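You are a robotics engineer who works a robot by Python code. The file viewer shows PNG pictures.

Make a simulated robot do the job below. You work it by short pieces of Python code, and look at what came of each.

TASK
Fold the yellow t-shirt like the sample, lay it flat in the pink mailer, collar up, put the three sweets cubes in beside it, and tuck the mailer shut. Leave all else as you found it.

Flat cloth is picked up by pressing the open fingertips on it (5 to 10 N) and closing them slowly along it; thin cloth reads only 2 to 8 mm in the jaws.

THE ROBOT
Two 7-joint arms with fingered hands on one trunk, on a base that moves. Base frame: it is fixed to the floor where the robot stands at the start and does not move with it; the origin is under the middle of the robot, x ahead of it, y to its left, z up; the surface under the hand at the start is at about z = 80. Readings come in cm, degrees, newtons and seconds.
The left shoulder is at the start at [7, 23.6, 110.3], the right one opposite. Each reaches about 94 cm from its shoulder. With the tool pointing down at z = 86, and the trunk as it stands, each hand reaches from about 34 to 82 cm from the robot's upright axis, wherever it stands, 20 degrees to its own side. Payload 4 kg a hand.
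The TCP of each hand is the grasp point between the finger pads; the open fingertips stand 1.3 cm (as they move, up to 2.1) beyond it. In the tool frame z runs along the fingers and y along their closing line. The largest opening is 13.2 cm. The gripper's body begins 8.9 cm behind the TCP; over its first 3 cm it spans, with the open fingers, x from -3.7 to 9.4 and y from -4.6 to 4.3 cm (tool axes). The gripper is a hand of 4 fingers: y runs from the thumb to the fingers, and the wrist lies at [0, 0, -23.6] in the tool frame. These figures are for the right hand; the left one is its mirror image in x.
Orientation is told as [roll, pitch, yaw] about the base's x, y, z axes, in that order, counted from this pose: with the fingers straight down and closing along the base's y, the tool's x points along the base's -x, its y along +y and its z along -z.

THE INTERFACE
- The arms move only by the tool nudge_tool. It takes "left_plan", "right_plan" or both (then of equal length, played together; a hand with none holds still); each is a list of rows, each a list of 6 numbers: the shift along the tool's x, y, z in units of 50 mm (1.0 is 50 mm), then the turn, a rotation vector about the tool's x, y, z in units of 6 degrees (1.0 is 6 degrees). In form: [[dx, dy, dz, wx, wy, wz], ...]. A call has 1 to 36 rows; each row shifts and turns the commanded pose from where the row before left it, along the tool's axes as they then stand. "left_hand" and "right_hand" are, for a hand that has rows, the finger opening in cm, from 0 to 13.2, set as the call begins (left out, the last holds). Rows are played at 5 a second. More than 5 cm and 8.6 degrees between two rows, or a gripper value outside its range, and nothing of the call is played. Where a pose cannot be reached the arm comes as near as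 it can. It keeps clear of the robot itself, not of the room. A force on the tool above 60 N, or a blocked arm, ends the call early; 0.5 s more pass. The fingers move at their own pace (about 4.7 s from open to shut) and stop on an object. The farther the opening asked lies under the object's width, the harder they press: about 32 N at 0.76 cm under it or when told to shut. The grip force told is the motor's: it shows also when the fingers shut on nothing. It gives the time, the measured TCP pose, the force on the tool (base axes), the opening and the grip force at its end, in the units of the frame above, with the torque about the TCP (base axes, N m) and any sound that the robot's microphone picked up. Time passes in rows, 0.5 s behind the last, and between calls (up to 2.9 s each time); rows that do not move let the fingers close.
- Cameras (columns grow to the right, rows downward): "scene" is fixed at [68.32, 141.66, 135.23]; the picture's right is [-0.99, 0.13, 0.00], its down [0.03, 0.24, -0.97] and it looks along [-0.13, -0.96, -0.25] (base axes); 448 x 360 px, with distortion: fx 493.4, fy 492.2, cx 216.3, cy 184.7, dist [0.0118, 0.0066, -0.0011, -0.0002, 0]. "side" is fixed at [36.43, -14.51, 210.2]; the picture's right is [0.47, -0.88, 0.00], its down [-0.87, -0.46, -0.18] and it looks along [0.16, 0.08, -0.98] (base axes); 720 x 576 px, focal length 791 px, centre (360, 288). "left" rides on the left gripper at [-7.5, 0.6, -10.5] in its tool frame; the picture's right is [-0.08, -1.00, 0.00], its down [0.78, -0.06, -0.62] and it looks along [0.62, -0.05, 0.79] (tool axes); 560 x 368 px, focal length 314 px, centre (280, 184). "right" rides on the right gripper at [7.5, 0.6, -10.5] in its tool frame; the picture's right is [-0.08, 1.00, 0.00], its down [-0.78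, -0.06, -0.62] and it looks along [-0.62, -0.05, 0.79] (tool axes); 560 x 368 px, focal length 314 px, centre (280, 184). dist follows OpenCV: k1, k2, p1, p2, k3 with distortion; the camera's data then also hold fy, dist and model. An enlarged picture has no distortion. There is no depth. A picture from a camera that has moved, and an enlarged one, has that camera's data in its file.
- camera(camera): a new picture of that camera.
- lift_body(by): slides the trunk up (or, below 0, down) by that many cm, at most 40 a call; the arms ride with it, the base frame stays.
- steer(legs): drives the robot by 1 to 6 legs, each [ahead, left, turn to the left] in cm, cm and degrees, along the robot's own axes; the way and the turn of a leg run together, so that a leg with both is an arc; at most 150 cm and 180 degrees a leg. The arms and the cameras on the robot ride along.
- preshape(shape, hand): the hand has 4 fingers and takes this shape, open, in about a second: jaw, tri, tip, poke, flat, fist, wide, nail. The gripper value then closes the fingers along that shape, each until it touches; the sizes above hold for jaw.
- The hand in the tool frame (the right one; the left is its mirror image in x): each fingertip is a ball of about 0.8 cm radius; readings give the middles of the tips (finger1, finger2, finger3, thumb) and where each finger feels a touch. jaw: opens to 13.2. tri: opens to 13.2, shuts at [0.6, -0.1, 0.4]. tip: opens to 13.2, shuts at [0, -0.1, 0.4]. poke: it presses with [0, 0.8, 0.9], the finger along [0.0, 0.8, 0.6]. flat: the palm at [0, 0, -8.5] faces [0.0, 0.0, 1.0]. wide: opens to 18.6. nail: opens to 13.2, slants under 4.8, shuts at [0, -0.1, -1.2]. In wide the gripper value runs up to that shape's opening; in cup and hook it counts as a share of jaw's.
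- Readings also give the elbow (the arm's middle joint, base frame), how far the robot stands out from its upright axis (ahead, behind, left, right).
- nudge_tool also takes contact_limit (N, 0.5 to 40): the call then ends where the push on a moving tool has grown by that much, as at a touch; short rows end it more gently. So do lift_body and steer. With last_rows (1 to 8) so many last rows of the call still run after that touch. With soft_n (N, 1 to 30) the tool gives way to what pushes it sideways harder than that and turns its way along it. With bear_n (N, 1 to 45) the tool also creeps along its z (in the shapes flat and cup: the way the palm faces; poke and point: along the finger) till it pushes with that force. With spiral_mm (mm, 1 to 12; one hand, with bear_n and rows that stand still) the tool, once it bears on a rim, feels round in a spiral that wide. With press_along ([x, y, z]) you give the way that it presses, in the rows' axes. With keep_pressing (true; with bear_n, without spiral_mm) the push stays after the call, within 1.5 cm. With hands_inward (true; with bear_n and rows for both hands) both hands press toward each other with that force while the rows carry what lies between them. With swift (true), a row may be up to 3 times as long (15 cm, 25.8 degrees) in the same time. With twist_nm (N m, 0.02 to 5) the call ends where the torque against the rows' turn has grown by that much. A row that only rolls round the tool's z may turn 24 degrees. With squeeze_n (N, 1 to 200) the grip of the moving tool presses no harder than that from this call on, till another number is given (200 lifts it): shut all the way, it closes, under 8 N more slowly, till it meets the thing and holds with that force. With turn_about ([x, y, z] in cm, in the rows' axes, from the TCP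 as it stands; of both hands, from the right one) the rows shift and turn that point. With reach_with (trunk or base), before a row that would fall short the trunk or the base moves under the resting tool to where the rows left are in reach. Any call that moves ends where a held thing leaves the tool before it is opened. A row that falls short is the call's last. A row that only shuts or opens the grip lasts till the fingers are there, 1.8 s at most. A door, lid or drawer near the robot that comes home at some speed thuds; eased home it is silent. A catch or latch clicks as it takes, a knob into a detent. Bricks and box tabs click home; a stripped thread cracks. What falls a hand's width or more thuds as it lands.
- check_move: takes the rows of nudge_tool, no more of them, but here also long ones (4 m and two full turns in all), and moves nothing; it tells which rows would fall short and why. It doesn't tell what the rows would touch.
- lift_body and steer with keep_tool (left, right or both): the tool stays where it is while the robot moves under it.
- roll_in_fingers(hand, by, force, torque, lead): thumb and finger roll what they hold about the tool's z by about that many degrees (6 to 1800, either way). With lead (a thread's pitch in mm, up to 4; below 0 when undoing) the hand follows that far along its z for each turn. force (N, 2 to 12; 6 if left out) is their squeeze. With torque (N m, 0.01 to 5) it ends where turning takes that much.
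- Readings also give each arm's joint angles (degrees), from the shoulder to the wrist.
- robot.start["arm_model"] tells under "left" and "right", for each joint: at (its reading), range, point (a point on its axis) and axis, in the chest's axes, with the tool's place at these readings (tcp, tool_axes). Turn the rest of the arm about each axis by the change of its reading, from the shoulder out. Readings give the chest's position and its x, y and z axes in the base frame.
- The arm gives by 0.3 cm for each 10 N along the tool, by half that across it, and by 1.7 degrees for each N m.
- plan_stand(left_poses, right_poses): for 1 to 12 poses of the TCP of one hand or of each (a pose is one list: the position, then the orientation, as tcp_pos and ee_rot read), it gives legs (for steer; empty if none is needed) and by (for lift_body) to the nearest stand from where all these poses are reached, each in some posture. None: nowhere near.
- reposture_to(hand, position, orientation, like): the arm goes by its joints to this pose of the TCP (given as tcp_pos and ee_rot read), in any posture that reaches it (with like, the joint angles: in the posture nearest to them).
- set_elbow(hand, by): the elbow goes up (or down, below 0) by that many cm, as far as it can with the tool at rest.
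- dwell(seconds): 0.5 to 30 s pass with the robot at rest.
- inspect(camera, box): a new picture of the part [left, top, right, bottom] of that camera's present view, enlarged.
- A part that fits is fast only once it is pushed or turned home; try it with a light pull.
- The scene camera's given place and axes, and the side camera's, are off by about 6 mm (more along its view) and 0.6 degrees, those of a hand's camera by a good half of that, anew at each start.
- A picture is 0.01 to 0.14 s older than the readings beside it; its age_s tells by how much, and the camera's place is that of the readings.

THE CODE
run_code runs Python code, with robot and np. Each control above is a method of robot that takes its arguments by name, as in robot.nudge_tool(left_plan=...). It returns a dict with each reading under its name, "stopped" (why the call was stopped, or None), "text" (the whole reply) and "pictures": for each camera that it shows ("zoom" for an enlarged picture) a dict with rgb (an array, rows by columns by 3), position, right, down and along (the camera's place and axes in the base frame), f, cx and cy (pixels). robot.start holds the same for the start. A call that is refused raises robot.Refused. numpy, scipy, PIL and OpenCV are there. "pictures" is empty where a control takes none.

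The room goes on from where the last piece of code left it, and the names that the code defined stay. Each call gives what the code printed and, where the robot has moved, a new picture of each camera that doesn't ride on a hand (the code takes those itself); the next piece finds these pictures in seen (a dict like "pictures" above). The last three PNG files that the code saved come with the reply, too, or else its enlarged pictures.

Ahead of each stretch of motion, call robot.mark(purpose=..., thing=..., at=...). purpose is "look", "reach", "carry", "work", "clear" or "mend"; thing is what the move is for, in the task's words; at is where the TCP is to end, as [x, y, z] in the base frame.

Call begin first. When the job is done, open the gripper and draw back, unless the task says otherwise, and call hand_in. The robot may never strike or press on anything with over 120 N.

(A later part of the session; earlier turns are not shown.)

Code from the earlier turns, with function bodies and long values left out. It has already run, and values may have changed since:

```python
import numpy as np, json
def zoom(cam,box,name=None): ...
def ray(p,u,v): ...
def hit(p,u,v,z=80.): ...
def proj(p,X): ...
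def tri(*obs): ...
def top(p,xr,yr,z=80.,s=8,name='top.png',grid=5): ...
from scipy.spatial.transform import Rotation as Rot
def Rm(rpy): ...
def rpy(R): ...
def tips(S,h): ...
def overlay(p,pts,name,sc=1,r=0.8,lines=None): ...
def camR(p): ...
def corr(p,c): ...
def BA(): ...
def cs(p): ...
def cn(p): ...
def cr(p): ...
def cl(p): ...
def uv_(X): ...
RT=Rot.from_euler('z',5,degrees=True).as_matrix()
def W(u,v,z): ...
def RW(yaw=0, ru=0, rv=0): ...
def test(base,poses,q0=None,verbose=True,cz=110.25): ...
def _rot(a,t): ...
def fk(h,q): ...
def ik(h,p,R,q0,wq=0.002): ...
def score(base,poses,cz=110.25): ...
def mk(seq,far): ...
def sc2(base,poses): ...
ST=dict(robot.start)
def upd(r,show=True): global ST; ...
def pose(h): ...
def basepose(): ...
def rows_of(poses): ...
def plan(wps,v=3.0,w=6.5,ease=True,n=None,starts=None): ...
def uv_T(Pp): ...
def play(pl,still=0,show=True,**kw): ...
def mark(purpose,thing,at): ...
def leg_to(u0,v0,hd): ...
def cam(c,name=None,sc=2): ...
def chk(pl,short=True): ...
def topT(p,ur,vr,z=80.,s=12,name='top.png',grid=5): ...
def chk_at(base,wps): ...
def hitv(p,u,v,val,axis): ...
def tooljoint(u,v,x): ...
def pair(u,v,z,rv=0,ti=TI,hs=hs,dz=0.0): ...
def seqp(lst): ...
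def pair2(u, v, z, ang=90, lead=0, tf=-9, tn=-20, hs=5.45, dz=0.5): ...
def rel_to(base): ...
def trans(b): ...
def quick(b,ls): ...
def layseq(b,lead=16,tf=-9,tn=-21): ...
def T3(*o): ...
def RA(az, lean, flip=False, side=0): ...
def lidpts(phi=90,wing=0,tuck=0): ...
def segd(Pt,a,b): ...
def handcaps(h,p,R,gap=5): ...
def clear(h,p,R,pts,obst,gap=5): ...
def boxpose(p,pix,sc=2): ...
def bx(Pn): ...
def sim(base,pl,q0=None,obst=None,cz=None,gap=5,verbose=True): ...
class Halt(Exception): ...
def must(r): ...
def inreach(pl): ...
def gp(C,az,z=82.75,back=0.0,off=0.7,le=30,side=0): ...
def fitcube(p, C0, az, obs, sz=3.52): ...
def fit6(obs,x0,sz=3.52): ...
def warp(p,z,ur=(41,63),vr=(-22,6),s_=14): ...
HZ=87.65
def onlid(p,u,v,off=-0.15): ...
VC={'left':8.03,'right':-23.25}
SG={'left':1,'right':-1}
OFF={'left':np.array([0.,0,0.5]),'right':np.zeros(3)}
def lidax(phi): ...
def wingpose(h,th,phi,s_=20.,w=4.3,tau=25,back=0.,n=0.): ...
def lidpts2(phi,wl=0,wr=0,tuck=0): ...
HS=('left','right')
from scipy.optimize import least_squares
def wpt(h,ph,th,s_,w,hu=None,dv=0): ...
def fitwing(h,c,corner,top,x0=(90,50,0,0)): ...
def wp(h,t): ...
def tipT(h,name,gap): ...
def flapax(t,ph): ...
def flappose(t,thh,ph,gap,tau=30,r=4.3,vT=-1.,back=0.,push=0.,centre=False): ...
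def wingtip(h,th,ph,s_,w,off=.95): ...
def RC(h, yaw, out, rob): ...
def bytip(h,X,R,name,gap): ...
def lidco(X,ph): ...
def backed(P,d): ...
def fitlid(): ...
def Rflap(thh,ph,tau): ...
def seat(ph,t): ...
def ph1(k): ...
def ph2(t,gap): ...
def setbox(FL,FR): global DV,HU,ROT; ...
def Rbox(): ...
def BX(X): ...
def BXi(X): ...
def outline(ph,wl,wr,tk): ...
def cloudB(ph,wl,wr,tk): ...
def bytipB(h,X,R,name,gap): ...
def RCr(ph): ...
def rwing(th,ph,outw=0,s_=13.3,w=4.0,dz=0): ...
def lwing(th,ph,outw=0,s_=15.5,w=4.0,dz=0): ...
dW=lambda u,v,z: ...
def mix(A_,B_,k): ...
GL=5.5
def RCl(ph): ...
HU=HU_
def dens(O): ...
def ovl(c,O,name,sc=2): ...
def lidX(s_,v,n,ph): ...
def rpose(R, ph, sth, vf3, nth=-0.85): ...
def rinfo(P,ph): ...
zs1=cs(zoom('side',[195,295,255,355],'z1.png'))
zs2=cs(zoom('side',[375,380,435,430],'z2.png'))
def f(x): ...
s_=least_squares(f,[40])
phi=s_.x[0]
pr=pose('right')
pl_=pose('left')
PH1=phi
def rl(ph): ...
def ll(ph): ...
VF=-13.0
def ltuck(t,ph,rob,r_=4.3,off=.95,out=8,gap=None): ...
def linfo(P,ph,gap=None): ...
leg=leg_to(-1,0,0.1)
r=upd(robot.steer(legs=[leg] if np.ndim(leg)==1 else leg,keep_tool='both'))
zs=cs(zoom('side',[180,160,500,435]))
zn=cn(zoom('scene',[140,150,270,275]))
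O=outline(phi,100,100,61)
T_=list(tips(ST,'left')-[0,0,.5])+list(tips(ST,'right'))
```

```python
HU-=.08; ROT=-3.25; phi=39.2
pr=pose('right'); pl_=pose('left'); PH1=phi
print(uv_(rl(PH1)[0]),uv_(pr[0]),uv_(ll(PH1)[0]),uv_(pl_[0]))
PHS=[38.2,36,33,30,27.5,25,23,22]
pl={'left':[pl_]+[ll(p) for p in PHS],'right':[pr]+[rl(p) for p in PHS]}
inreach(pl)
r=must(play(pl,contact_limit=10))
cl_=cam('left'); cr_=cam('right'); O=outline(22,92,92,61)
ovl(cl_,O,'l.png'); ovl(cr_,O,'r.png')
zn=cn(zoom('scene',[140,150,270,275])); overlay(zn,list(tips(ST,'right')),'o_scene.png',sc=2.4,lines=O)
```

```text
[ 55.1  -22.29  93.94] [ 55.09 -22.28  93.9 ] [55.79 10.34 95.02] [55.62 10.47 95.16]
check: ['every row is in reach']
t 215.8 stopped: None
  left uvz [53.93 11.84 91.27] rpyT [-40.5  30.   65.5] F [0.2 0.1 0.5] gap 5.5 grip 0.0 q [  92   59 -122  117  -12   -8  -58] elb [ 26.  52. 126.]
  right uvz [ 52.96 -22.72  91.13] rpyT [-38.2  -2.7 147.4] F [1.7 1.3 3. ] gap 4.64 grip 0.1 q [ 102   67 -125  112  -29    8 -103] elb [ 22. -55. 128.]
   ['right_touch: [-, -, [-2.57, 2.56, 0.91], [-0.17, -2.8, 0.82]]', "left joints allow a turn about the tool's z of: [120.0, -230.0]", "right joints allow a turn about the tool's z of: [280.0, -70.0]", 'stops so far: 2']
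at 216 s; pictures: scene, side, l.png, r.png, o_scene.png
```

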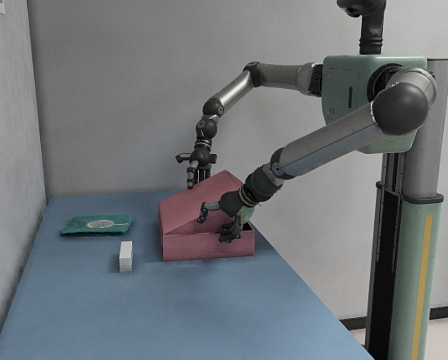

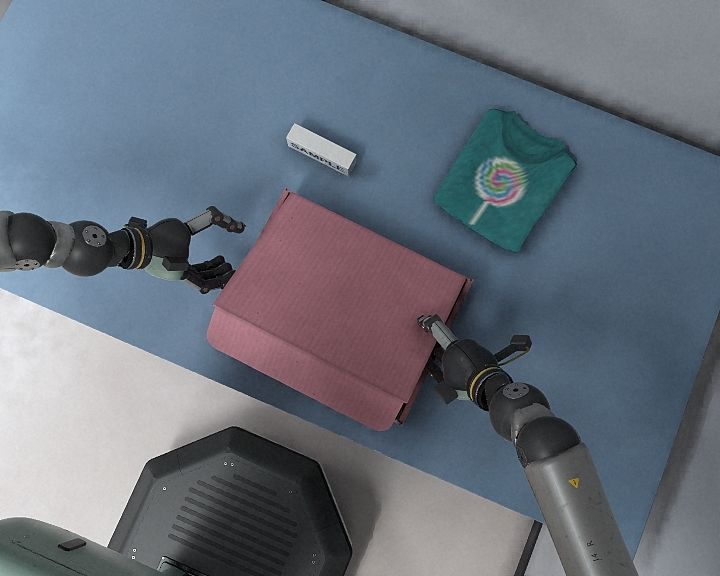

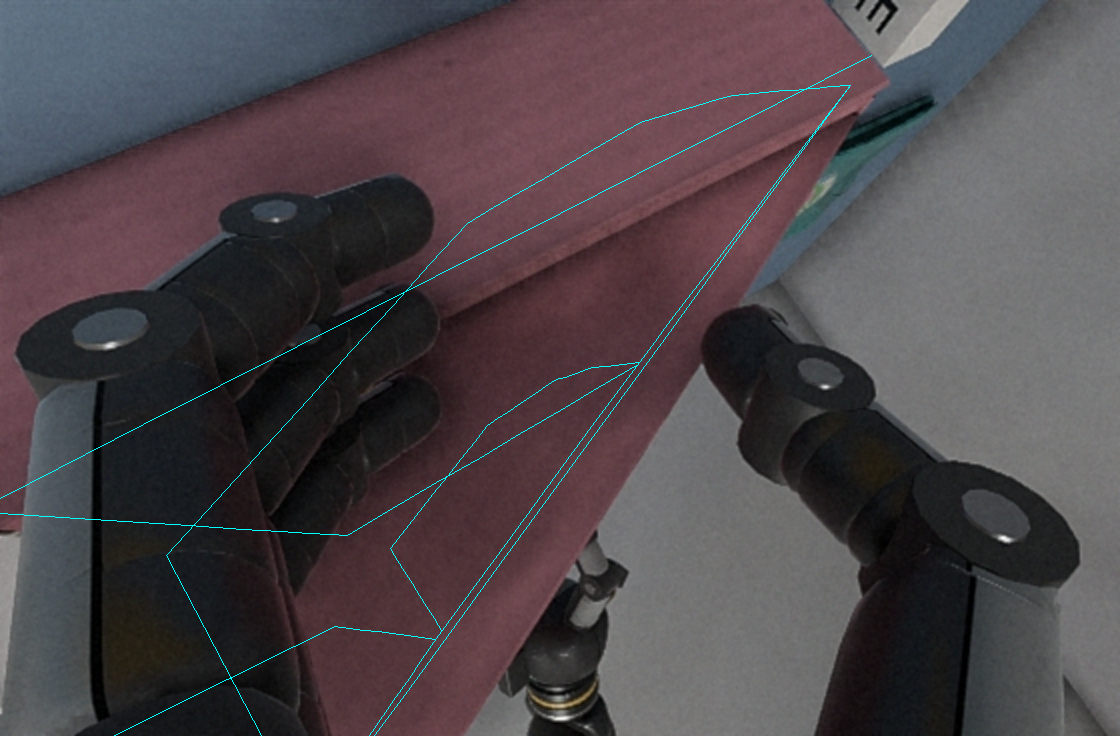

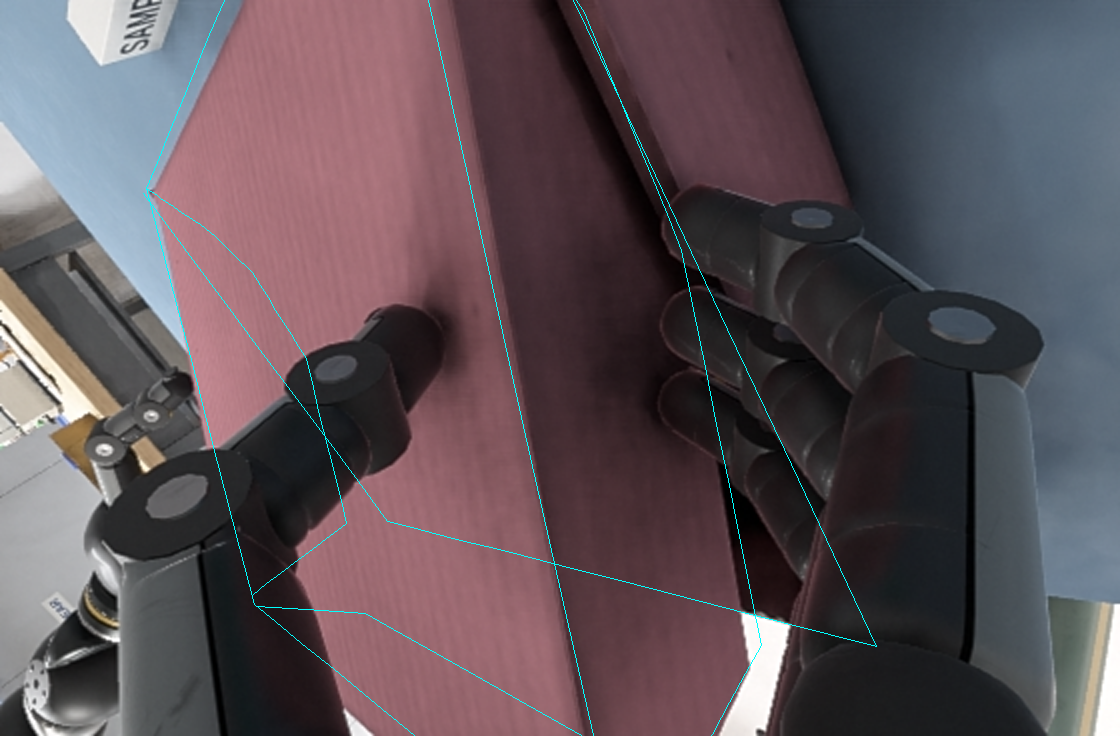

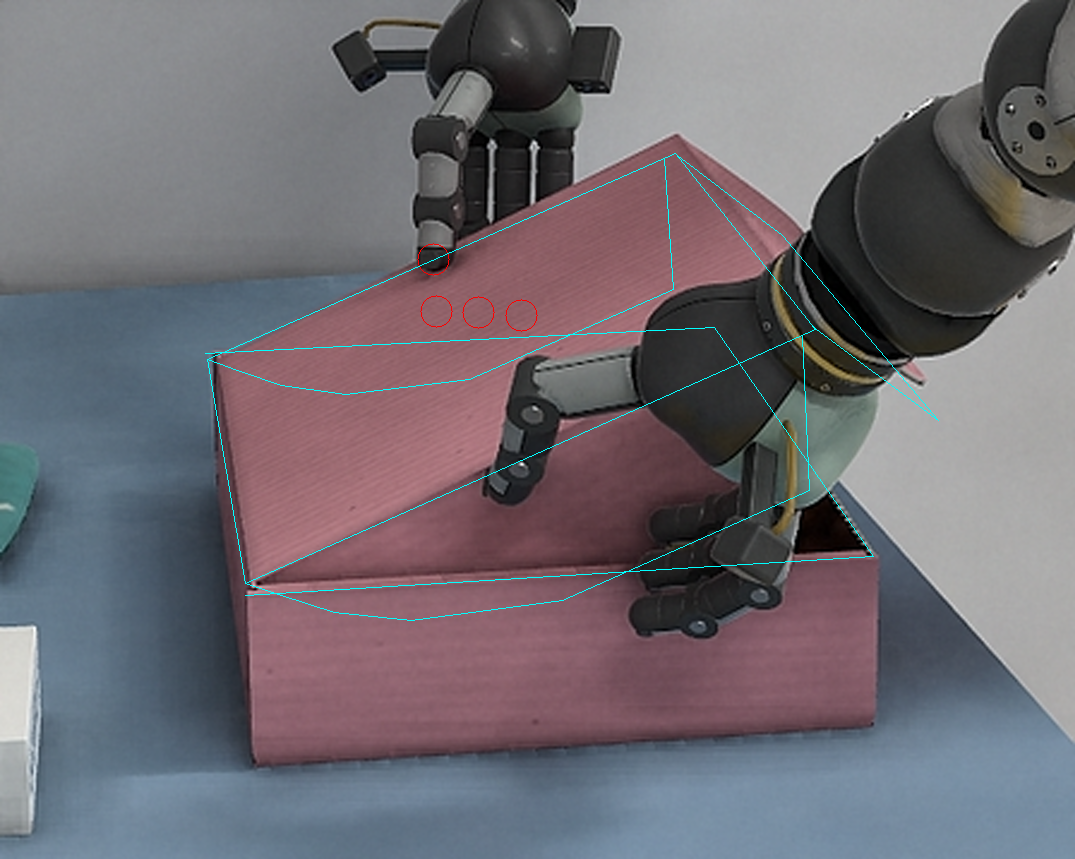

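```python
zs1=cs(zoom('side',[262,170,312,210],'z1.png')); zs2=cs(zoom('side',[440,260,490,300],'z2.png'))
zs=cs(zoom('side',[180,160,500,440],'z3.png'))
```

```text
at 216 s; pictures: z1.png, z2.png, z3.png
```

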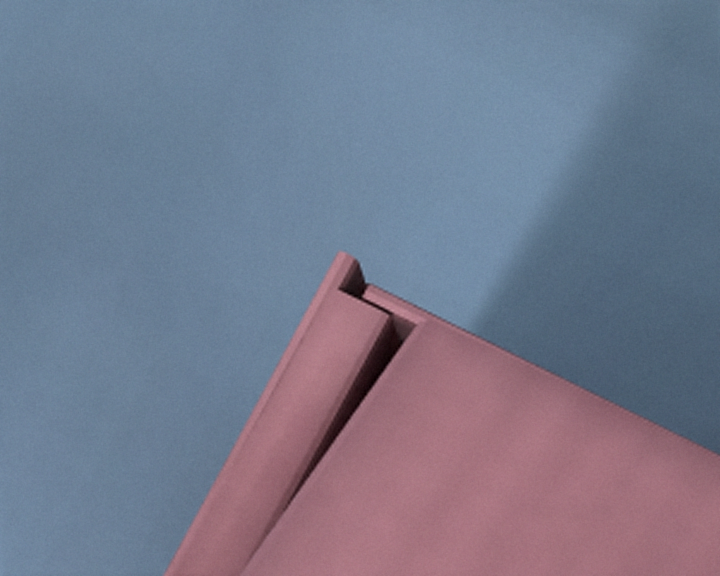

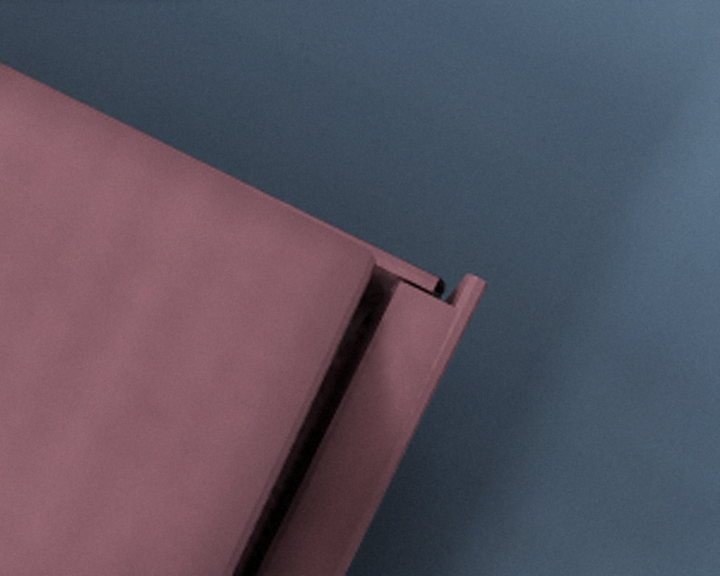

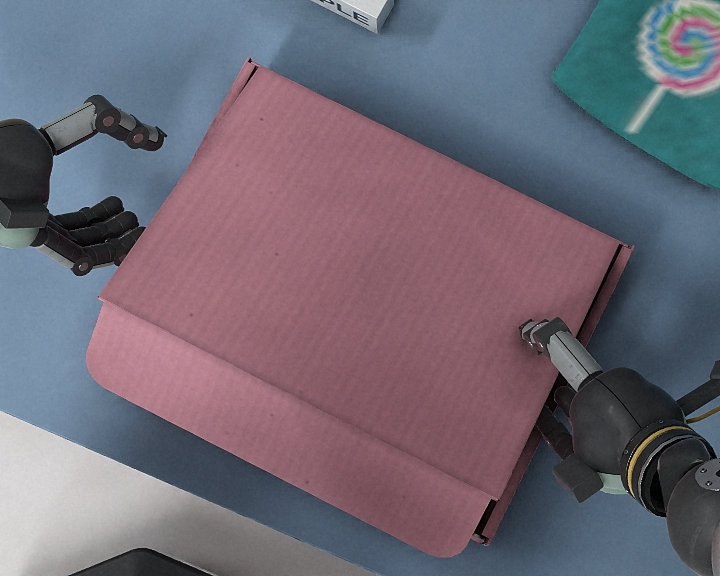

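```python
BL=uv_(hit(zs1,341,251,87.62)); BR=uv_(hit(zs2,487,281,87.62)); print(BL,BR,uv_(hit(zs,485,545,87.62)))
def setback(BL,BR):
    global HU,ROT,DV
    d=BL[:2]-BR[:2]; ROT=-np.degrees(np.arctan2(d[0],d[1])); m=(BL[:2]+BR[:2])/2
    HU=m[0]-.10; DV=m[1]+7.675-.03; print('HU %.2f DV %.2f ROT %.2f width %.2f'%(HU,DV,ROT,np.linalg.norm(d)))
setback(BL,BR); print('FR model',BX([HU-25.33,-24.55,87.6]))
def f(x):
    O=outline(x[0],92,92,61)
    return np.r_[proj(zs,O[2][1])-[99,297],proj(zs,O[2][2])-[499,499],proj(zn,O[2][2])-np.array([677,134])/2.4]
s_=least_squares(f,[24]); phi=s_.x[0]; print(phi,s_.fun.round(1))
for h in HS:
    for nm,T_ in zip(('f1','f2','f3','th'),uv_T(tips(ST,h))):
        c=lidco(BXi(T_-OFF[h]),phi); print(h,nm,'s %.2f  vout %.2f  n %.2f z %.2f'%(c[0],SG[h]*(c[1]-VC[h]),c[2],T_[2]-OFF[h][2]))
# wall top edges on the right
print([ (BXi(uv_(hit(zs2,*q,87.62)))-[HU,VC['right'],0]).round(2) for q in ((260,565),(350,570),(240,565))])
O=outline(phi,92,92,61); overlay(zs,list(tips(ST,'right')),'o_side.png',sc=1.6,lines=O); overlay(zn,[],'o_scene.png',sc=2.4,lines=O)
```

```text
[67.04  8.75 87.62] [ 64.85 -25.02  87.62] [ 39.22 -23.07  87.62]
HU 65.85 DV -0.49 ROT -3.72 width 33.84
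FR model [ 39.48 -23.36  87.6 ]
24.198399895784423 [ 0.9 -0.5 -1.  -0.6 -0.3  0.6]
left f1 s 13.65  vout 4.94  n 6.52 z 87.30
left f2 s 14.79  vout 3.08  n 5.71 z 88.50
left f3 s 15.87  vout 1.23  n 5.05 z 89.55
left th s 11.17  vout 3.39  n -0.44 z 92.63
right f1 s 10.52  vout 2.68  n 3.55 z 88.72
right f2 s 12.41  vout 1.67  n 4.27 z 88.84
right f3 s 14.25  vout 0.50  n 5.01 z 88.92
right th s 11.63  vout -2.79  n -0.51 z 92.88
[array([-3.91, -0.44, 87.62]), array([-3.51, -1.35, 87.62]), array([-4.01, -0.25, 87.62])]
at 216 s; pictures: o_side.png, o_scene.png
```

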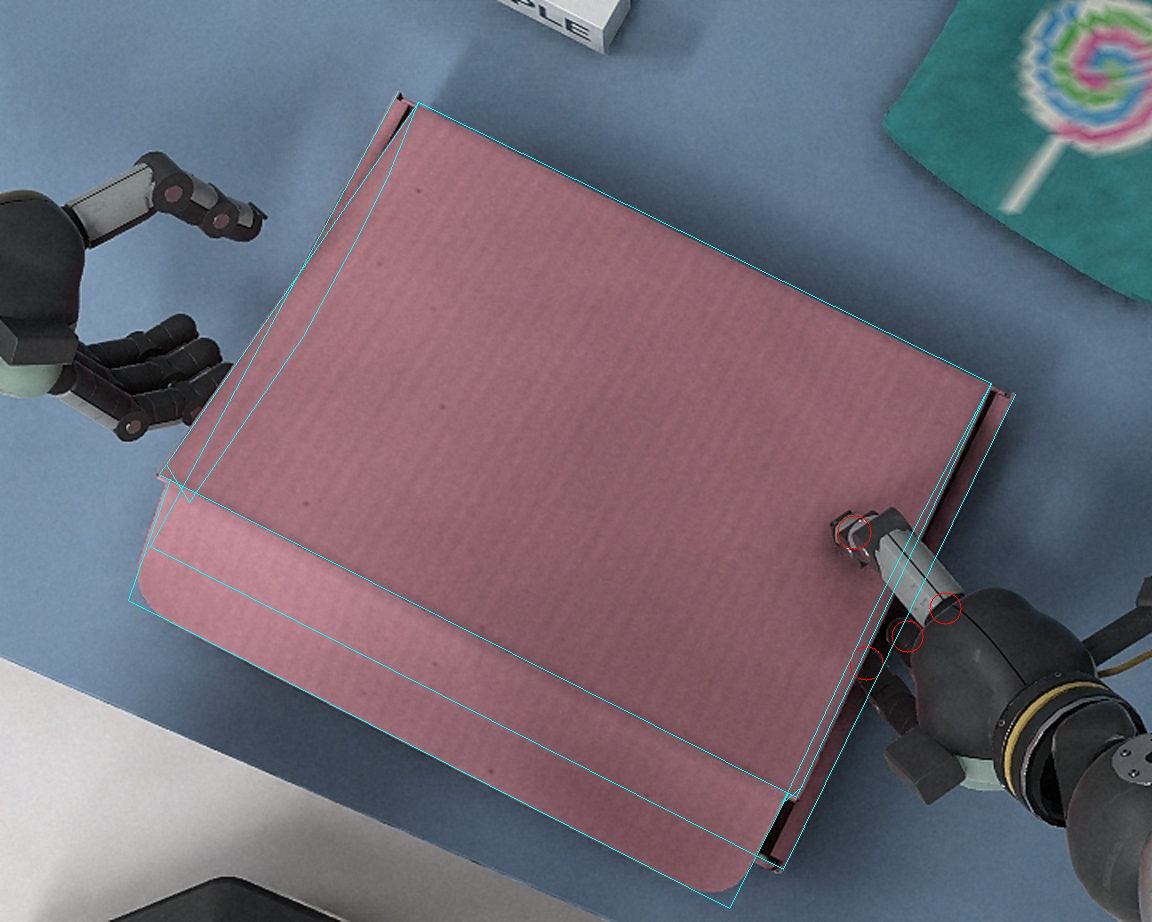

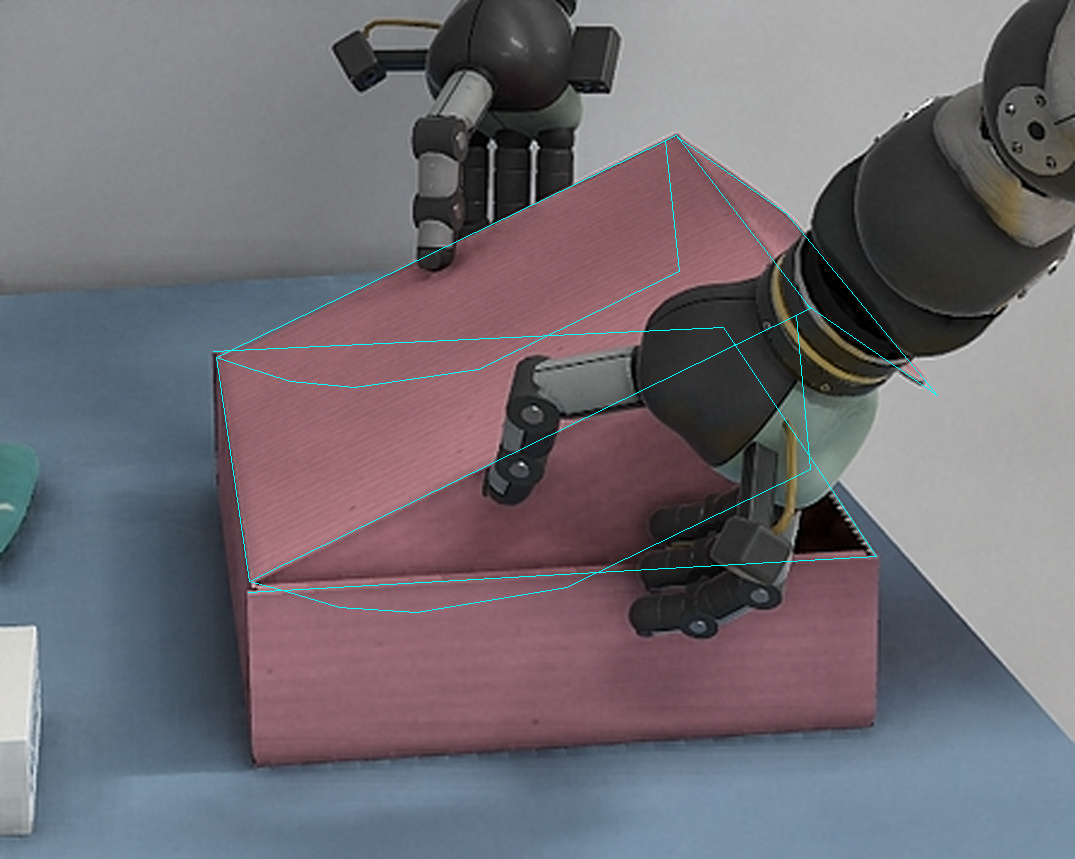

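```python
pr=pose('right'); thp=tips(ST,'right')[3]
ax=RT@Rbox()@np.array([1.,0,0]); dR=Rot.from_rotvec(np.radians(-3)*ax).as_matrix()
Rt=(thp+dR@(pr[0]-thp)+RT@Rbox()@np.array([-.1,-.05,-.5]),dR@pr[1])
print(rinfo(pr,phi),rinfo(Rt,21.5))
PHT=20.0; VF=-13.0
pre=ltuck(61,21.5,20,off=2.6,out=10,r_=4.1)
Lw=[(W(52.0,13.0,95.0),RC('left',89,34,33)),(W(46.5,7.0,101.5),RC('left',91,26,28)),(W(41.5,-5.0,101.5),RC('left',93,16,22)),pre]
pl=plan({'left':Lw,'right':[mix(pr,Rt,k) for k in(.2,.5,.8,1)]},v=3.2,w=6)
print(len(pl['left']),uv_(pre[0])); 
tk=[ltuck(t,PHT,rob,out=10,r_=4.1) for t,rob in((61,20),(75,24),(90,30),(107,36))]
inreach({'left':pl['left']+tk}); LID=np.r_[cloudB(24,92,92,61),cloudB(21.5,92,92,61)]; o=sim(basepose(),pl,gap=GL)
print([clear('left',p-[0,0,.5],R,x[3],LID,GL)[1] for (p,R),x in zip(pl['left'],o['left'])])
print([x[0].round(0).tolist() for x in o['left'][::3]],[x[3][3].round(0).tolist() for x in o['left'][::3]])
```

```text
{'f2': [12.4, -24.8, 4.2, 88.9], 'f3': [14.3, -23.7, 5.0, 89.0], 'th': [11.7, -20.6, -0.4, 92.8]} {'f2': [12.6, -25.1, 3.9, 88.6], 'f3': [14.5, -24.0, 4.6, 88.6], 'th': [11.6, -20.7, -0.5, 92.3]}
15 [ 40.73 -11.78  98.33]
check: ['every row is in reach']
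left maxerr 0.0 arm clr 14.8 hand clr -0.3 min elbow v 19 end q [ 113.   -2. -108.  115.  -62.   -8.   21.] elb [ 37.  19. 139.]
right maxerr 0.0 arm clr 12.9 hand clr -0.4 min elbow v -54 end q [ 102.   64. -125.  111.  -31.    6. -102.] elb [ 23. -54. 128.]
[0.5, 0.8, 1.2, 0.9, -0.6, -0.2, -0.4, 0.2, 1.1, 1.9, 2.4, 2.6, 1.9, 1.1, 0.6]
[[92.0, 58.0, -122.0, 115.0, -12.0, -7.0, -58.0], [101.0, 62.0, -120.0, 126.0, -25.0, -13.0, -46.0], [112.0, 49.0, -116.0, 135.0, -43.0, -18.0, -18.0], [115.0, 25.0, -111.0, 134.0, -55.0, -17.0, 9.0], [115.0, 4.0, -107.0, 121.0, -61.0, -10.0, 21.0]] [[26.0, 51.0, 126.0], [24.0, 53.0, 128.0], [29.0, 48.0, 135.0], [35.0, 35.0, 140.0], [37.0, 23.0, 141.0]]
at 216 s; pictures: scene, side
```

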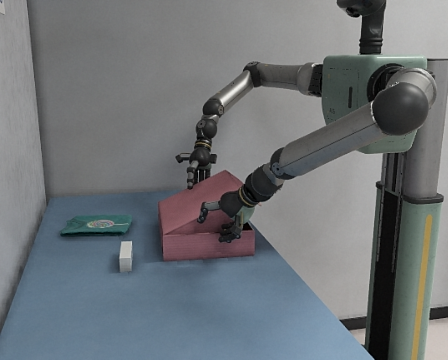

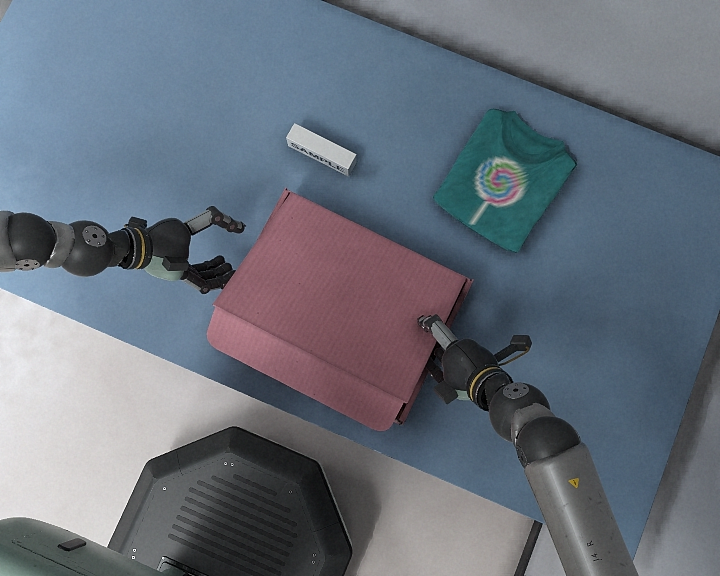

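```python
Lw=[(W(52.0,14.3,96.0),RC('left',89,34,33)),(W(46.5,10.0,103.3),RC('left',91,27,28)),(W(41.5,-4.0,102.6),RC('left',93,17,22)),pre]
pl=plan({'left':Lw,'right':[mix(pr,Rt,k) for k in(.3,.7,.9,1)]},v=3.2,w=6)
o=sim(basepose(),pl,gap=GL); cc=[clear('left',p-[0,0,.5],R,x[3],LID,GL)[1] for (p,R),x in zip(pl['left'],o['left'])]; print(cc)
inreach(pl)
assert min(cc[2:-2])>1.0
mark('reach','front tuck flap of the pink mailer',tk[0][0])
r=must(play(pl))
mark('work','pink mailer (hold it down by its side wall)',pose('right')[0]-[0,0,.3])
dn=(pose('right')[1].T@np.array([0,0,-1.])).tolist()
r=must(upd(robot.nudge_tool(right_plan=[[0.]*6]*5,bear_n=12,press_along=dn,keep_pressing=True)))
cl_=cam('left'); cr_=cam('right','r.png'); O=outline(20,92,92,61)
ovl(cl_,O,'l.png')
zn=cn(zoom('scene',[170,160,290,265])); overlay(zn,list(tips(ST,'left')-[0,0,.5]),'o_scene.png',sc=2.4,lines=O)
```

```text
left maxerr 0.0 arm clr 14.8 hand clr 1.0 min elbow v 19 end q [ 114.   -3. -108.  115.  -61.   -8.   22.] elb [ 37.  19. 140.]
right maxerr 0.0 arm clr 12.9 hand clr -0.4 min elbow v -54 end q [ 102.   64. -125.  111.  -31.    6. -102.] elb [ 23. -54. 128.]
[0.5, 1.1, 2.1, 2.3, 1.6, 2.0, 2.4, 2.1, 2.3, 2.9, 3.3, 3.5, 3.2, 2.1, 1.1, 0.6]
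check: ['every row is in reach']
t 219.3 stopped: None
  left uvz [ 40.83 -11.96  98.37] rpyT [-19.9   9.3  83.2] F [-0.9  0.4  0.1] gap 5.5 grip 0.1 q [ 115   -3 -108  116  -61   -8   23] elb [ 38.  18. 140.]
  right uvz [ 52.79 -22.98  90.72] rpyT [-35.3  -1.2 147. ] F [ 0.4 -0.6  3.4] gap 4.52 grip 0.1 q [ 101   66 -124  113  -32    4 -102] elb [ 23. -54. 128.]
   ['right_touch: [-, -, [-2.66, 2.58, 0.91], [-0.22, -2.73, 0.88]]', "left joints allow a turn about the tool's z of: [200.0, -150.0]", "right joints allow a turn about the tool's z of: [280.0, -70.0]", 'stops so far: 2']
t 220.5 stopped: None
  left uvz [ 40.77 -11.95  98.42] rpyT [-20.    9.3  83.1] F [-0.5  0.  -0.3] gap 5.5 grip 0.0 q [ 115   -3 -108  116  -61   -8   23] elb [ 38.  19. 140.]
  right uvz [ 52.69 -23.05  90.14] rpyT [-35.3  -1.2 147.1] F [-3.3 -2.1 10.3] gap 4.6 grip 0.0 q [ 100   66 -124  112  -32    4 -103] elb [ 23. -54. 128.]
   ['left_mean force: [-0.66, 0.26, -0.25]', 'right_mean force: [-0.96, -1.23, 5.87]', 'right_still pressing with: 12', 'right_touch: [-, [-0.5, 2.86, 1.33], [-2.46, 3.01, 1.09], [-0.25, -2.78, 0.94]]', "right joints allow a turn about the tool's z of: [280.0, -70.0]", 'stops so far: 2']
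at 221 s; pictures: scene, side, r.png, l.png, o_scene.png
```

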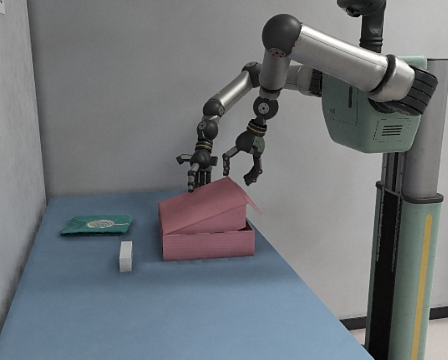

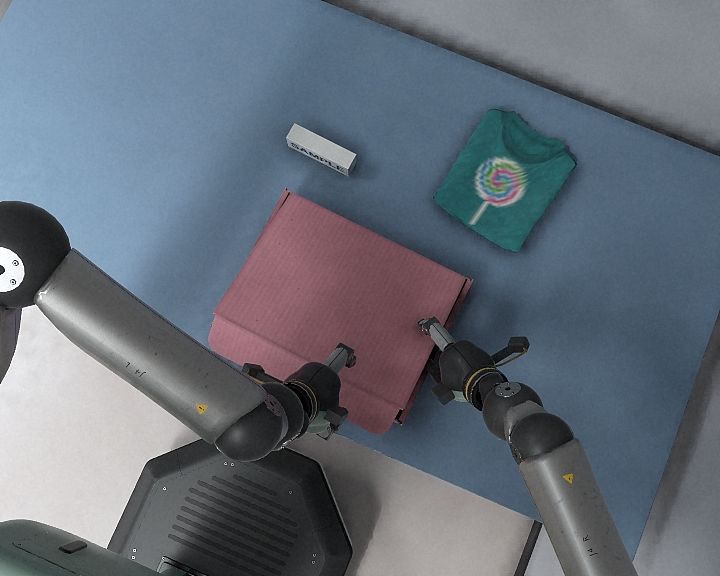

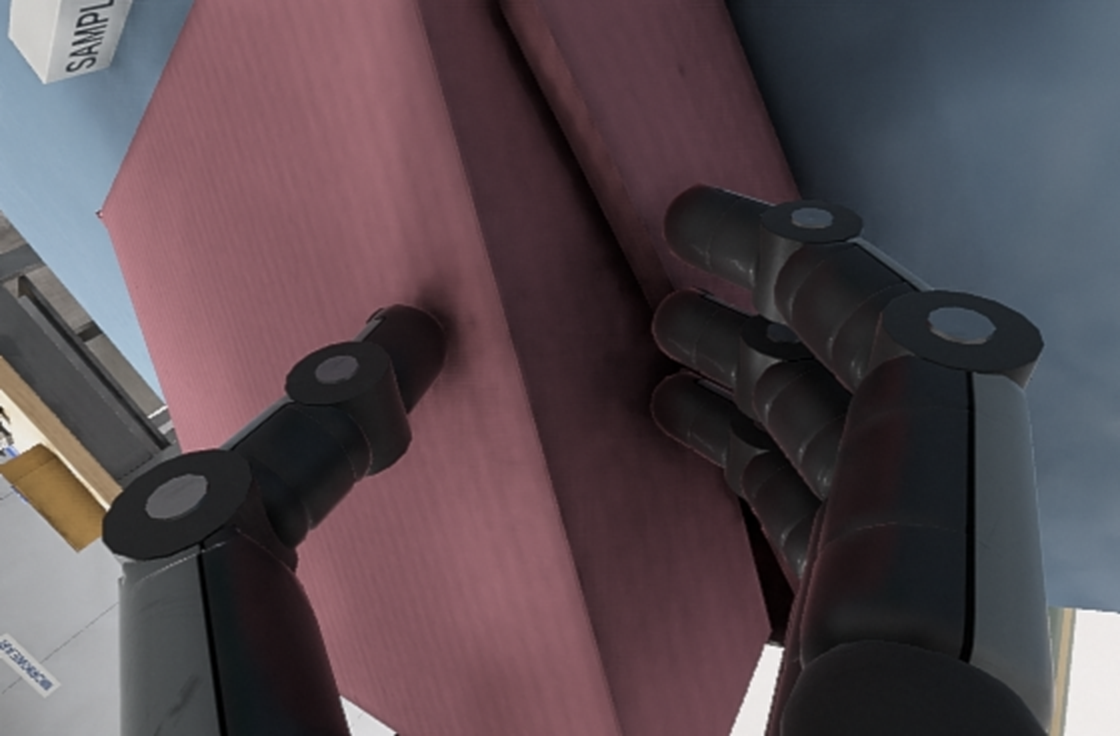

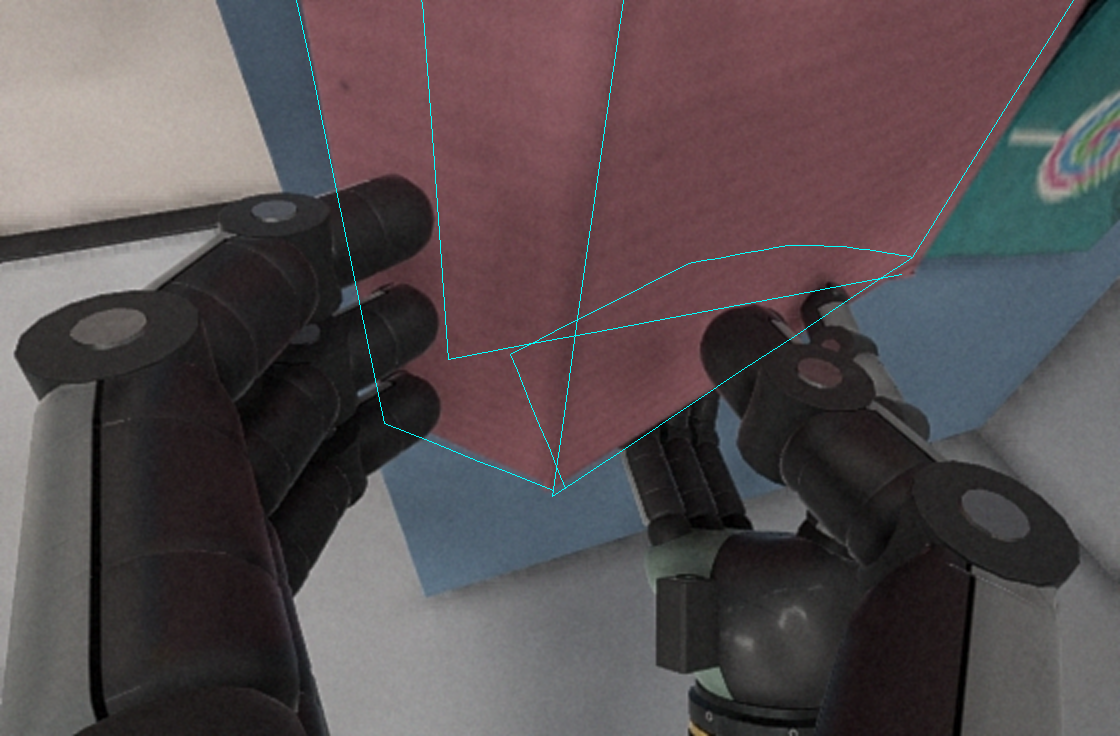

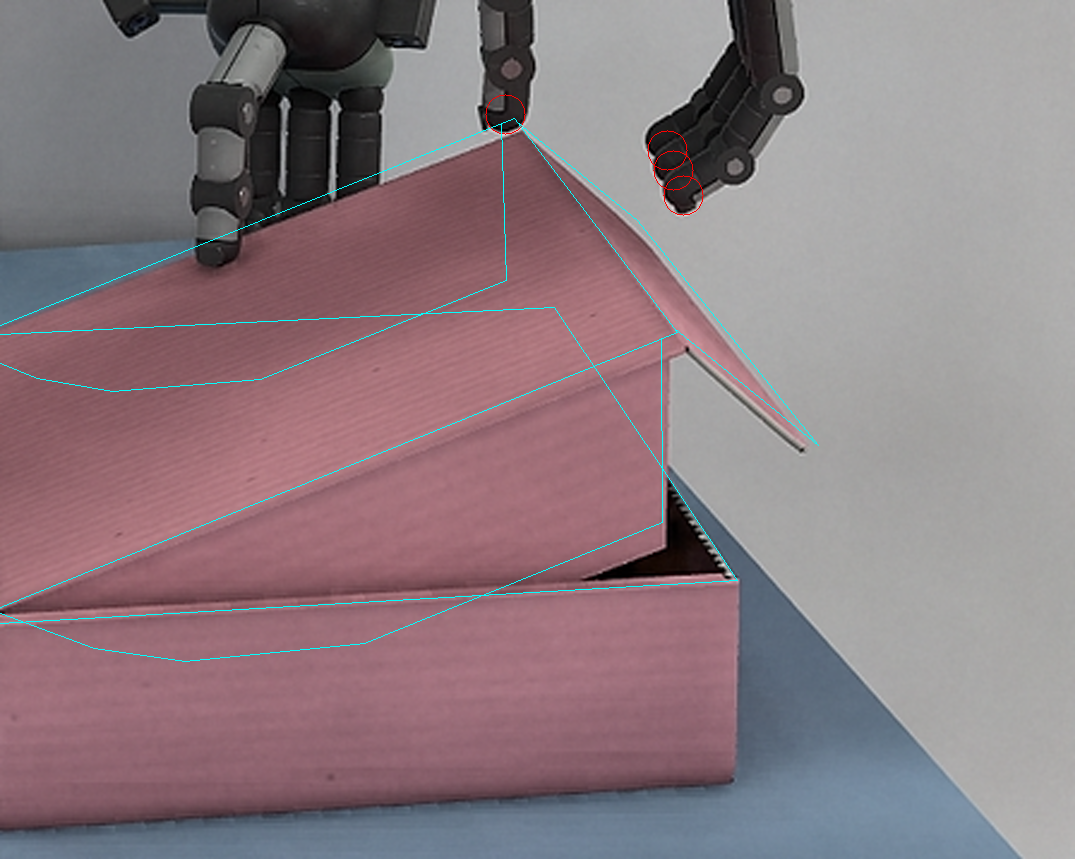

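```python
PHT=18.9; HU-=.05
sch=[(59,20,3.2),(59,20,2.4),(59,20,1.7),(60,21,1.1),(65,22,.92),(72,24,.88),(79,26.5,.85),(86,29,.82),(93,31.5,.8),(99,33.5,.78),(104,35,.76),(107,36,.75)]
tk=[ltuck(t,PHT,rob,out=10,r_=4.1,off=of) for t,rob,of in sch]
print(uv_(pose('left')[0]),[uv_(p).round(1).tolist() for p,R in tk])
print([linfo(P,PHT)['th'] for P in tk[3::2]]); print(linfo(tk[-1],PHT))
pl={'left':[pose('left')]+tk}; inreach(pl)
mark('work','front tuck flap of the pink mailer',ltuck(98,12,25,out=10,r_=4.1)[0])
r=must(play(pl,contact_limit=14))
cl_=cam('left'); O=outline(PHT,92,92,107)
ovl(cl_,O,'l.png')
zn=cn(zoom('scene',[200,170,280,250])); overlay(zn,[],'o_scene.png',sc=2.4,lines=O)
zs=cs(zoom('side',[180,160,500,440])); overlay(zs,[],'o_side.png',sc=1.6,lines=O)
```

```text
[ 40.77 -11.95  98.42] [[39.9, -11.7, 97.7], [40.4, -11.8, 97.1], [40.9, -11.8, 96.5], [41.3, -11.8, 96.1], [41.5, -11.8, 95.7], [41.8, -11.9, 95.3], [42.1, -11.9, 95.1], [42.5, -11.9, 94.9], [42.8, -11.9, 94.7], [43.2, -11.9, 94.7], [43.5, -12.0, 94.6], [43.6, -12.0, 94.6]]
[[22.4, -13.0, -1.7], [21.8, -13.0, -1.4], [21.2, -13.0, -1.4], [20.7, -13.0, -1.6], [20.3, -13.0, -1.8]]
{'f1': [24.1, -10.7, 4.4], 'f3': [24.7, -15.3, 3.9], 'th': [20.3, -13.0, -1.8]}
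check: ['every row is in reach']
t 223.7 stopped: None
  left uvz [ 43.46 -11.9   94.62] rpyT [-35.9   8.1  80.4] F [-5.   2.9  1.7] gap 5.58 grip 0.1 q [ 112  -11 -116  117  -63  -30   30] elb [ 38.  14. 138.]
  right uvz [ 52.87 -23.12  90.16] rpyT [-34.9  -1.3 146.9] F [ 0.  -1.9 11.4] gap 4.52 grip 0.1 q [ 100   65 -124  112  -32    4 -102] elb [ 23. -54. 128.]
   ['left_touch: [[-2.46, 3.31, 1.02], [-0.03, 3.0, 0.94], -, -]', 'right_still pressing with: 12', 'right_touch: [-, [-0.33, 3.18, 1.37], [-2.29, 3.27, 1.12], -]', "left joints allow a turn about the tool's z of: [80.0, -150.0]", 'stops so far: 2']
at 224 s; pictures: scene, side, l.png, o_scene.png, o_side.png
```

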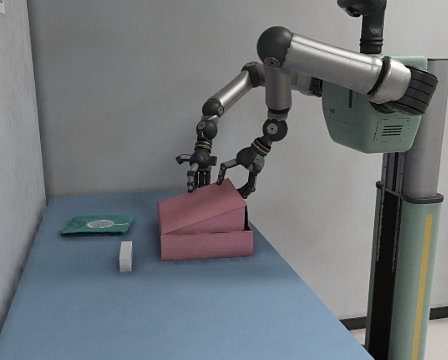

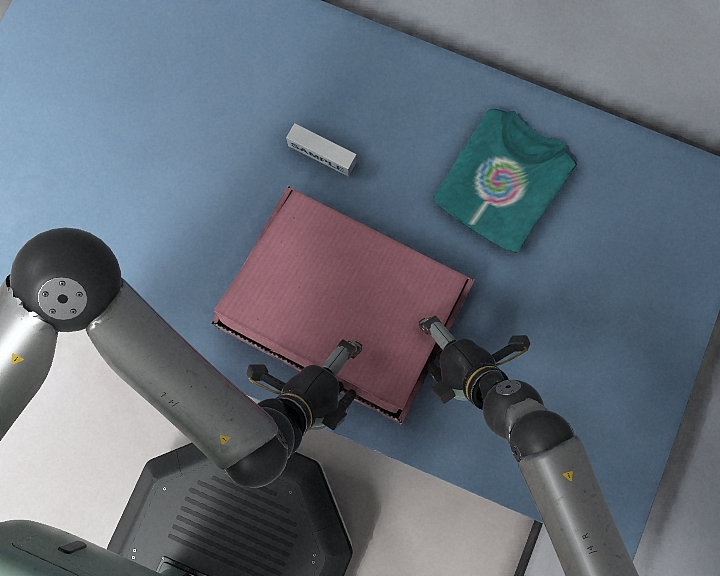

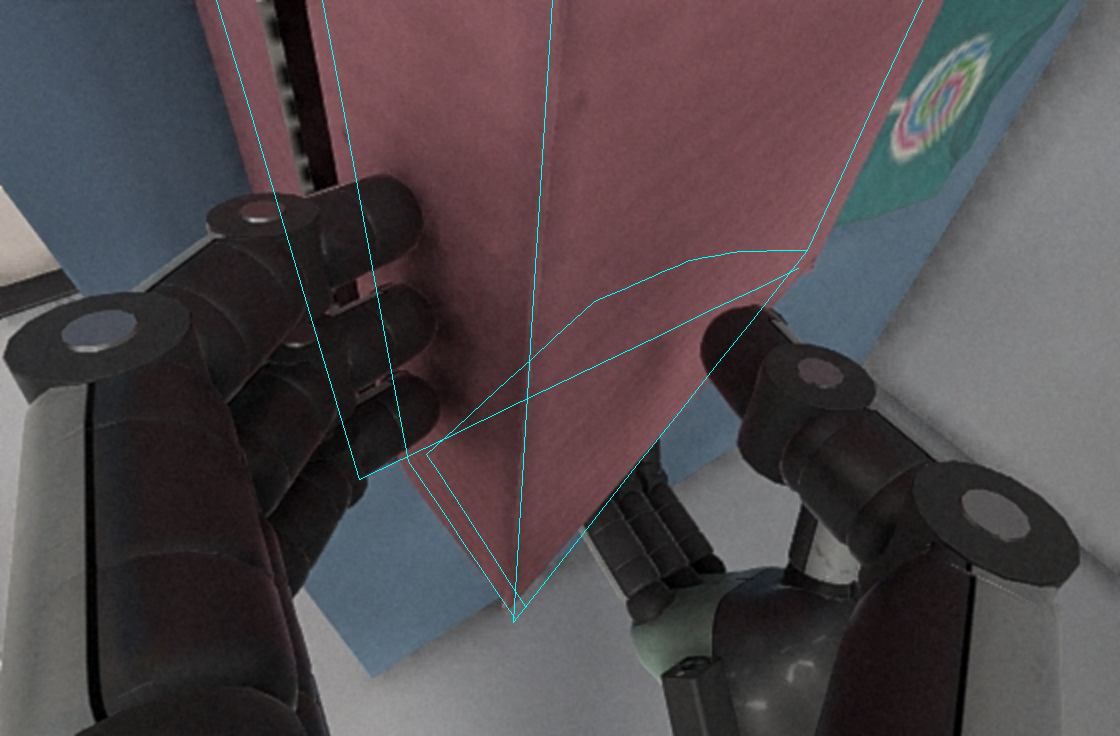

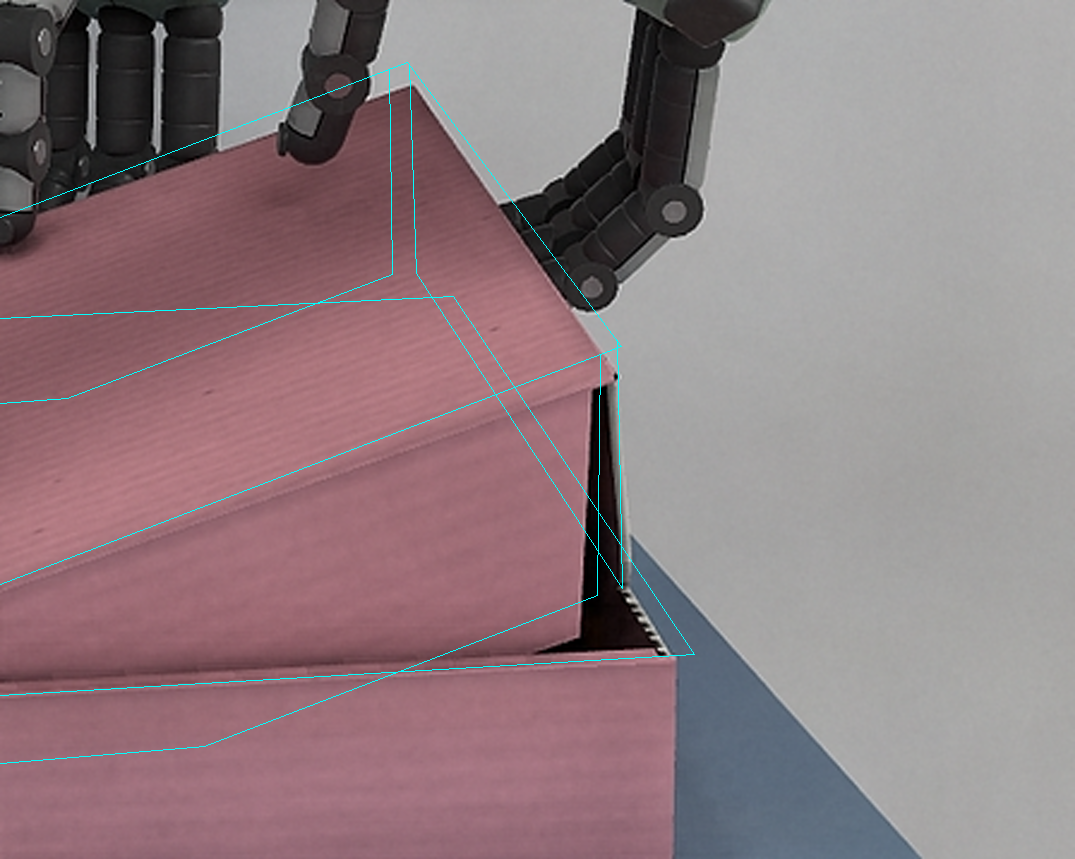

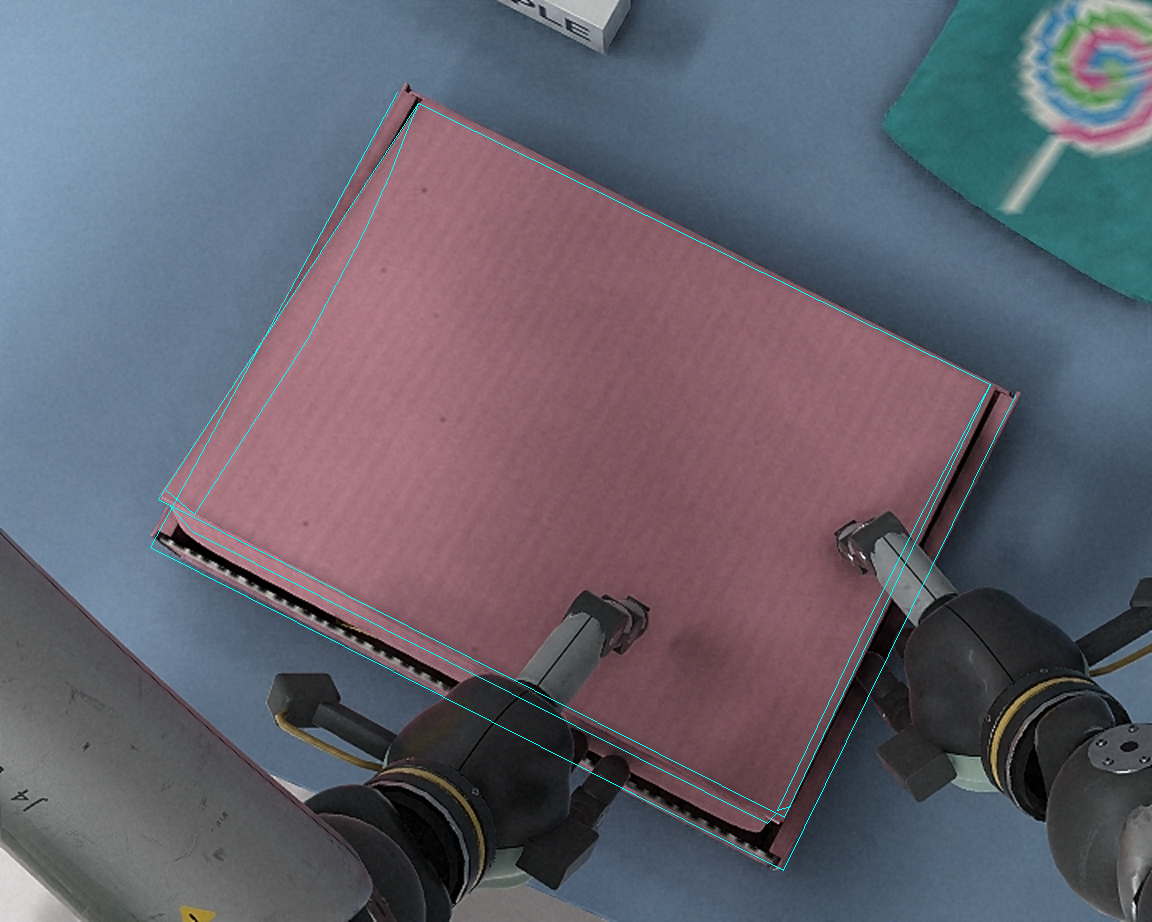

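```python
zs1=cs(zoom('side',[262,170,312,210])); zs2=cs(zoom('side',[440,260,490,300]))
z3=cs(zoom('side',[200,300,260,348],'z3.png')); z4=cs(zoom('side',[360,385,420,433],'z4.png'))
def cornerpx(z,guess,rad=25):
    im=z['rgb'].astype(float); m=(im[...,0]-im[...,2])>8
    ys,xs=np.nonzero(m); return xs,ys
xs,ys=cornerpx(zs1,None); i=np.argmin(ys+.15*xs); print(xs[i],ys[i]); BL=uv_(hit(zs1,xs[i],ys[i],87.62))
xs,ys=cornerpx(zs2,None); i=np.argmax(xs-.15*ys); print(xs[i],ys[i]); BR=uv_(hit(zs2,xs[i],ys[i],87.62))
setback(BL,BR)
def f(x):
    O=outline(x[0],92,92,61)
    return np.r_[proj(zn,O[2][1])-np.array([616,375])/2.4,proj(zn,O[2][2])-np.array([411,86])/2.4]
s_=least_squares(f,[17]); phi=s_.x[0]; print(phi,s_.fun.round(1))
for h in HS:
    for nm,T_ in zip(('f1','f2','f3','th'),uv_T(tips(ST,h))):
        X=BXi(T_-OFF[h]); c=lidco(X,phi); print(h,nm,'s %.2f  v %.2f  n %.2f | du %.2f z %.2f'%(c[0],c[1],c[2],X[0]-HU,X[2]))
overlay(zn,[],'o_scene.png',sc=2.4,lines=outline(phi,92,92,104))
```

```text
376 218
505 282
HU 66.13 DV -0.68 ROT -4.47 width 33.86
17.086840801682282 [-2.2  0.4 -0.   0.3]
left f1 s 24.85  v -10.81  n 3.78 | du -24.86 z 91.34
left f2 s 25.05  v -13.04  n 3.48 | du -24.97 z 91.69
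left f3 s 25.33  v -15.41  n 3.36 | du -25.20 z 91.88
left th s 20.75  v -13.02  n -2.34 | du -19.15 z 95.98
right f1 s 10.80  v -26.45  n 3.03 | du -11.22 z 87.93
right f2 s 12.73  v -25.43  n 3.64 | du -13.23 z 87.91
right f3 s 14.61  v -24.20  n 3.97 | du -15.13 z 88.14
right th s 11.34  v -20.97  n -0.76 | du -10.62 z 91.71
at 224 s; pictures: z3.png, z4.png, o_scene.png
```

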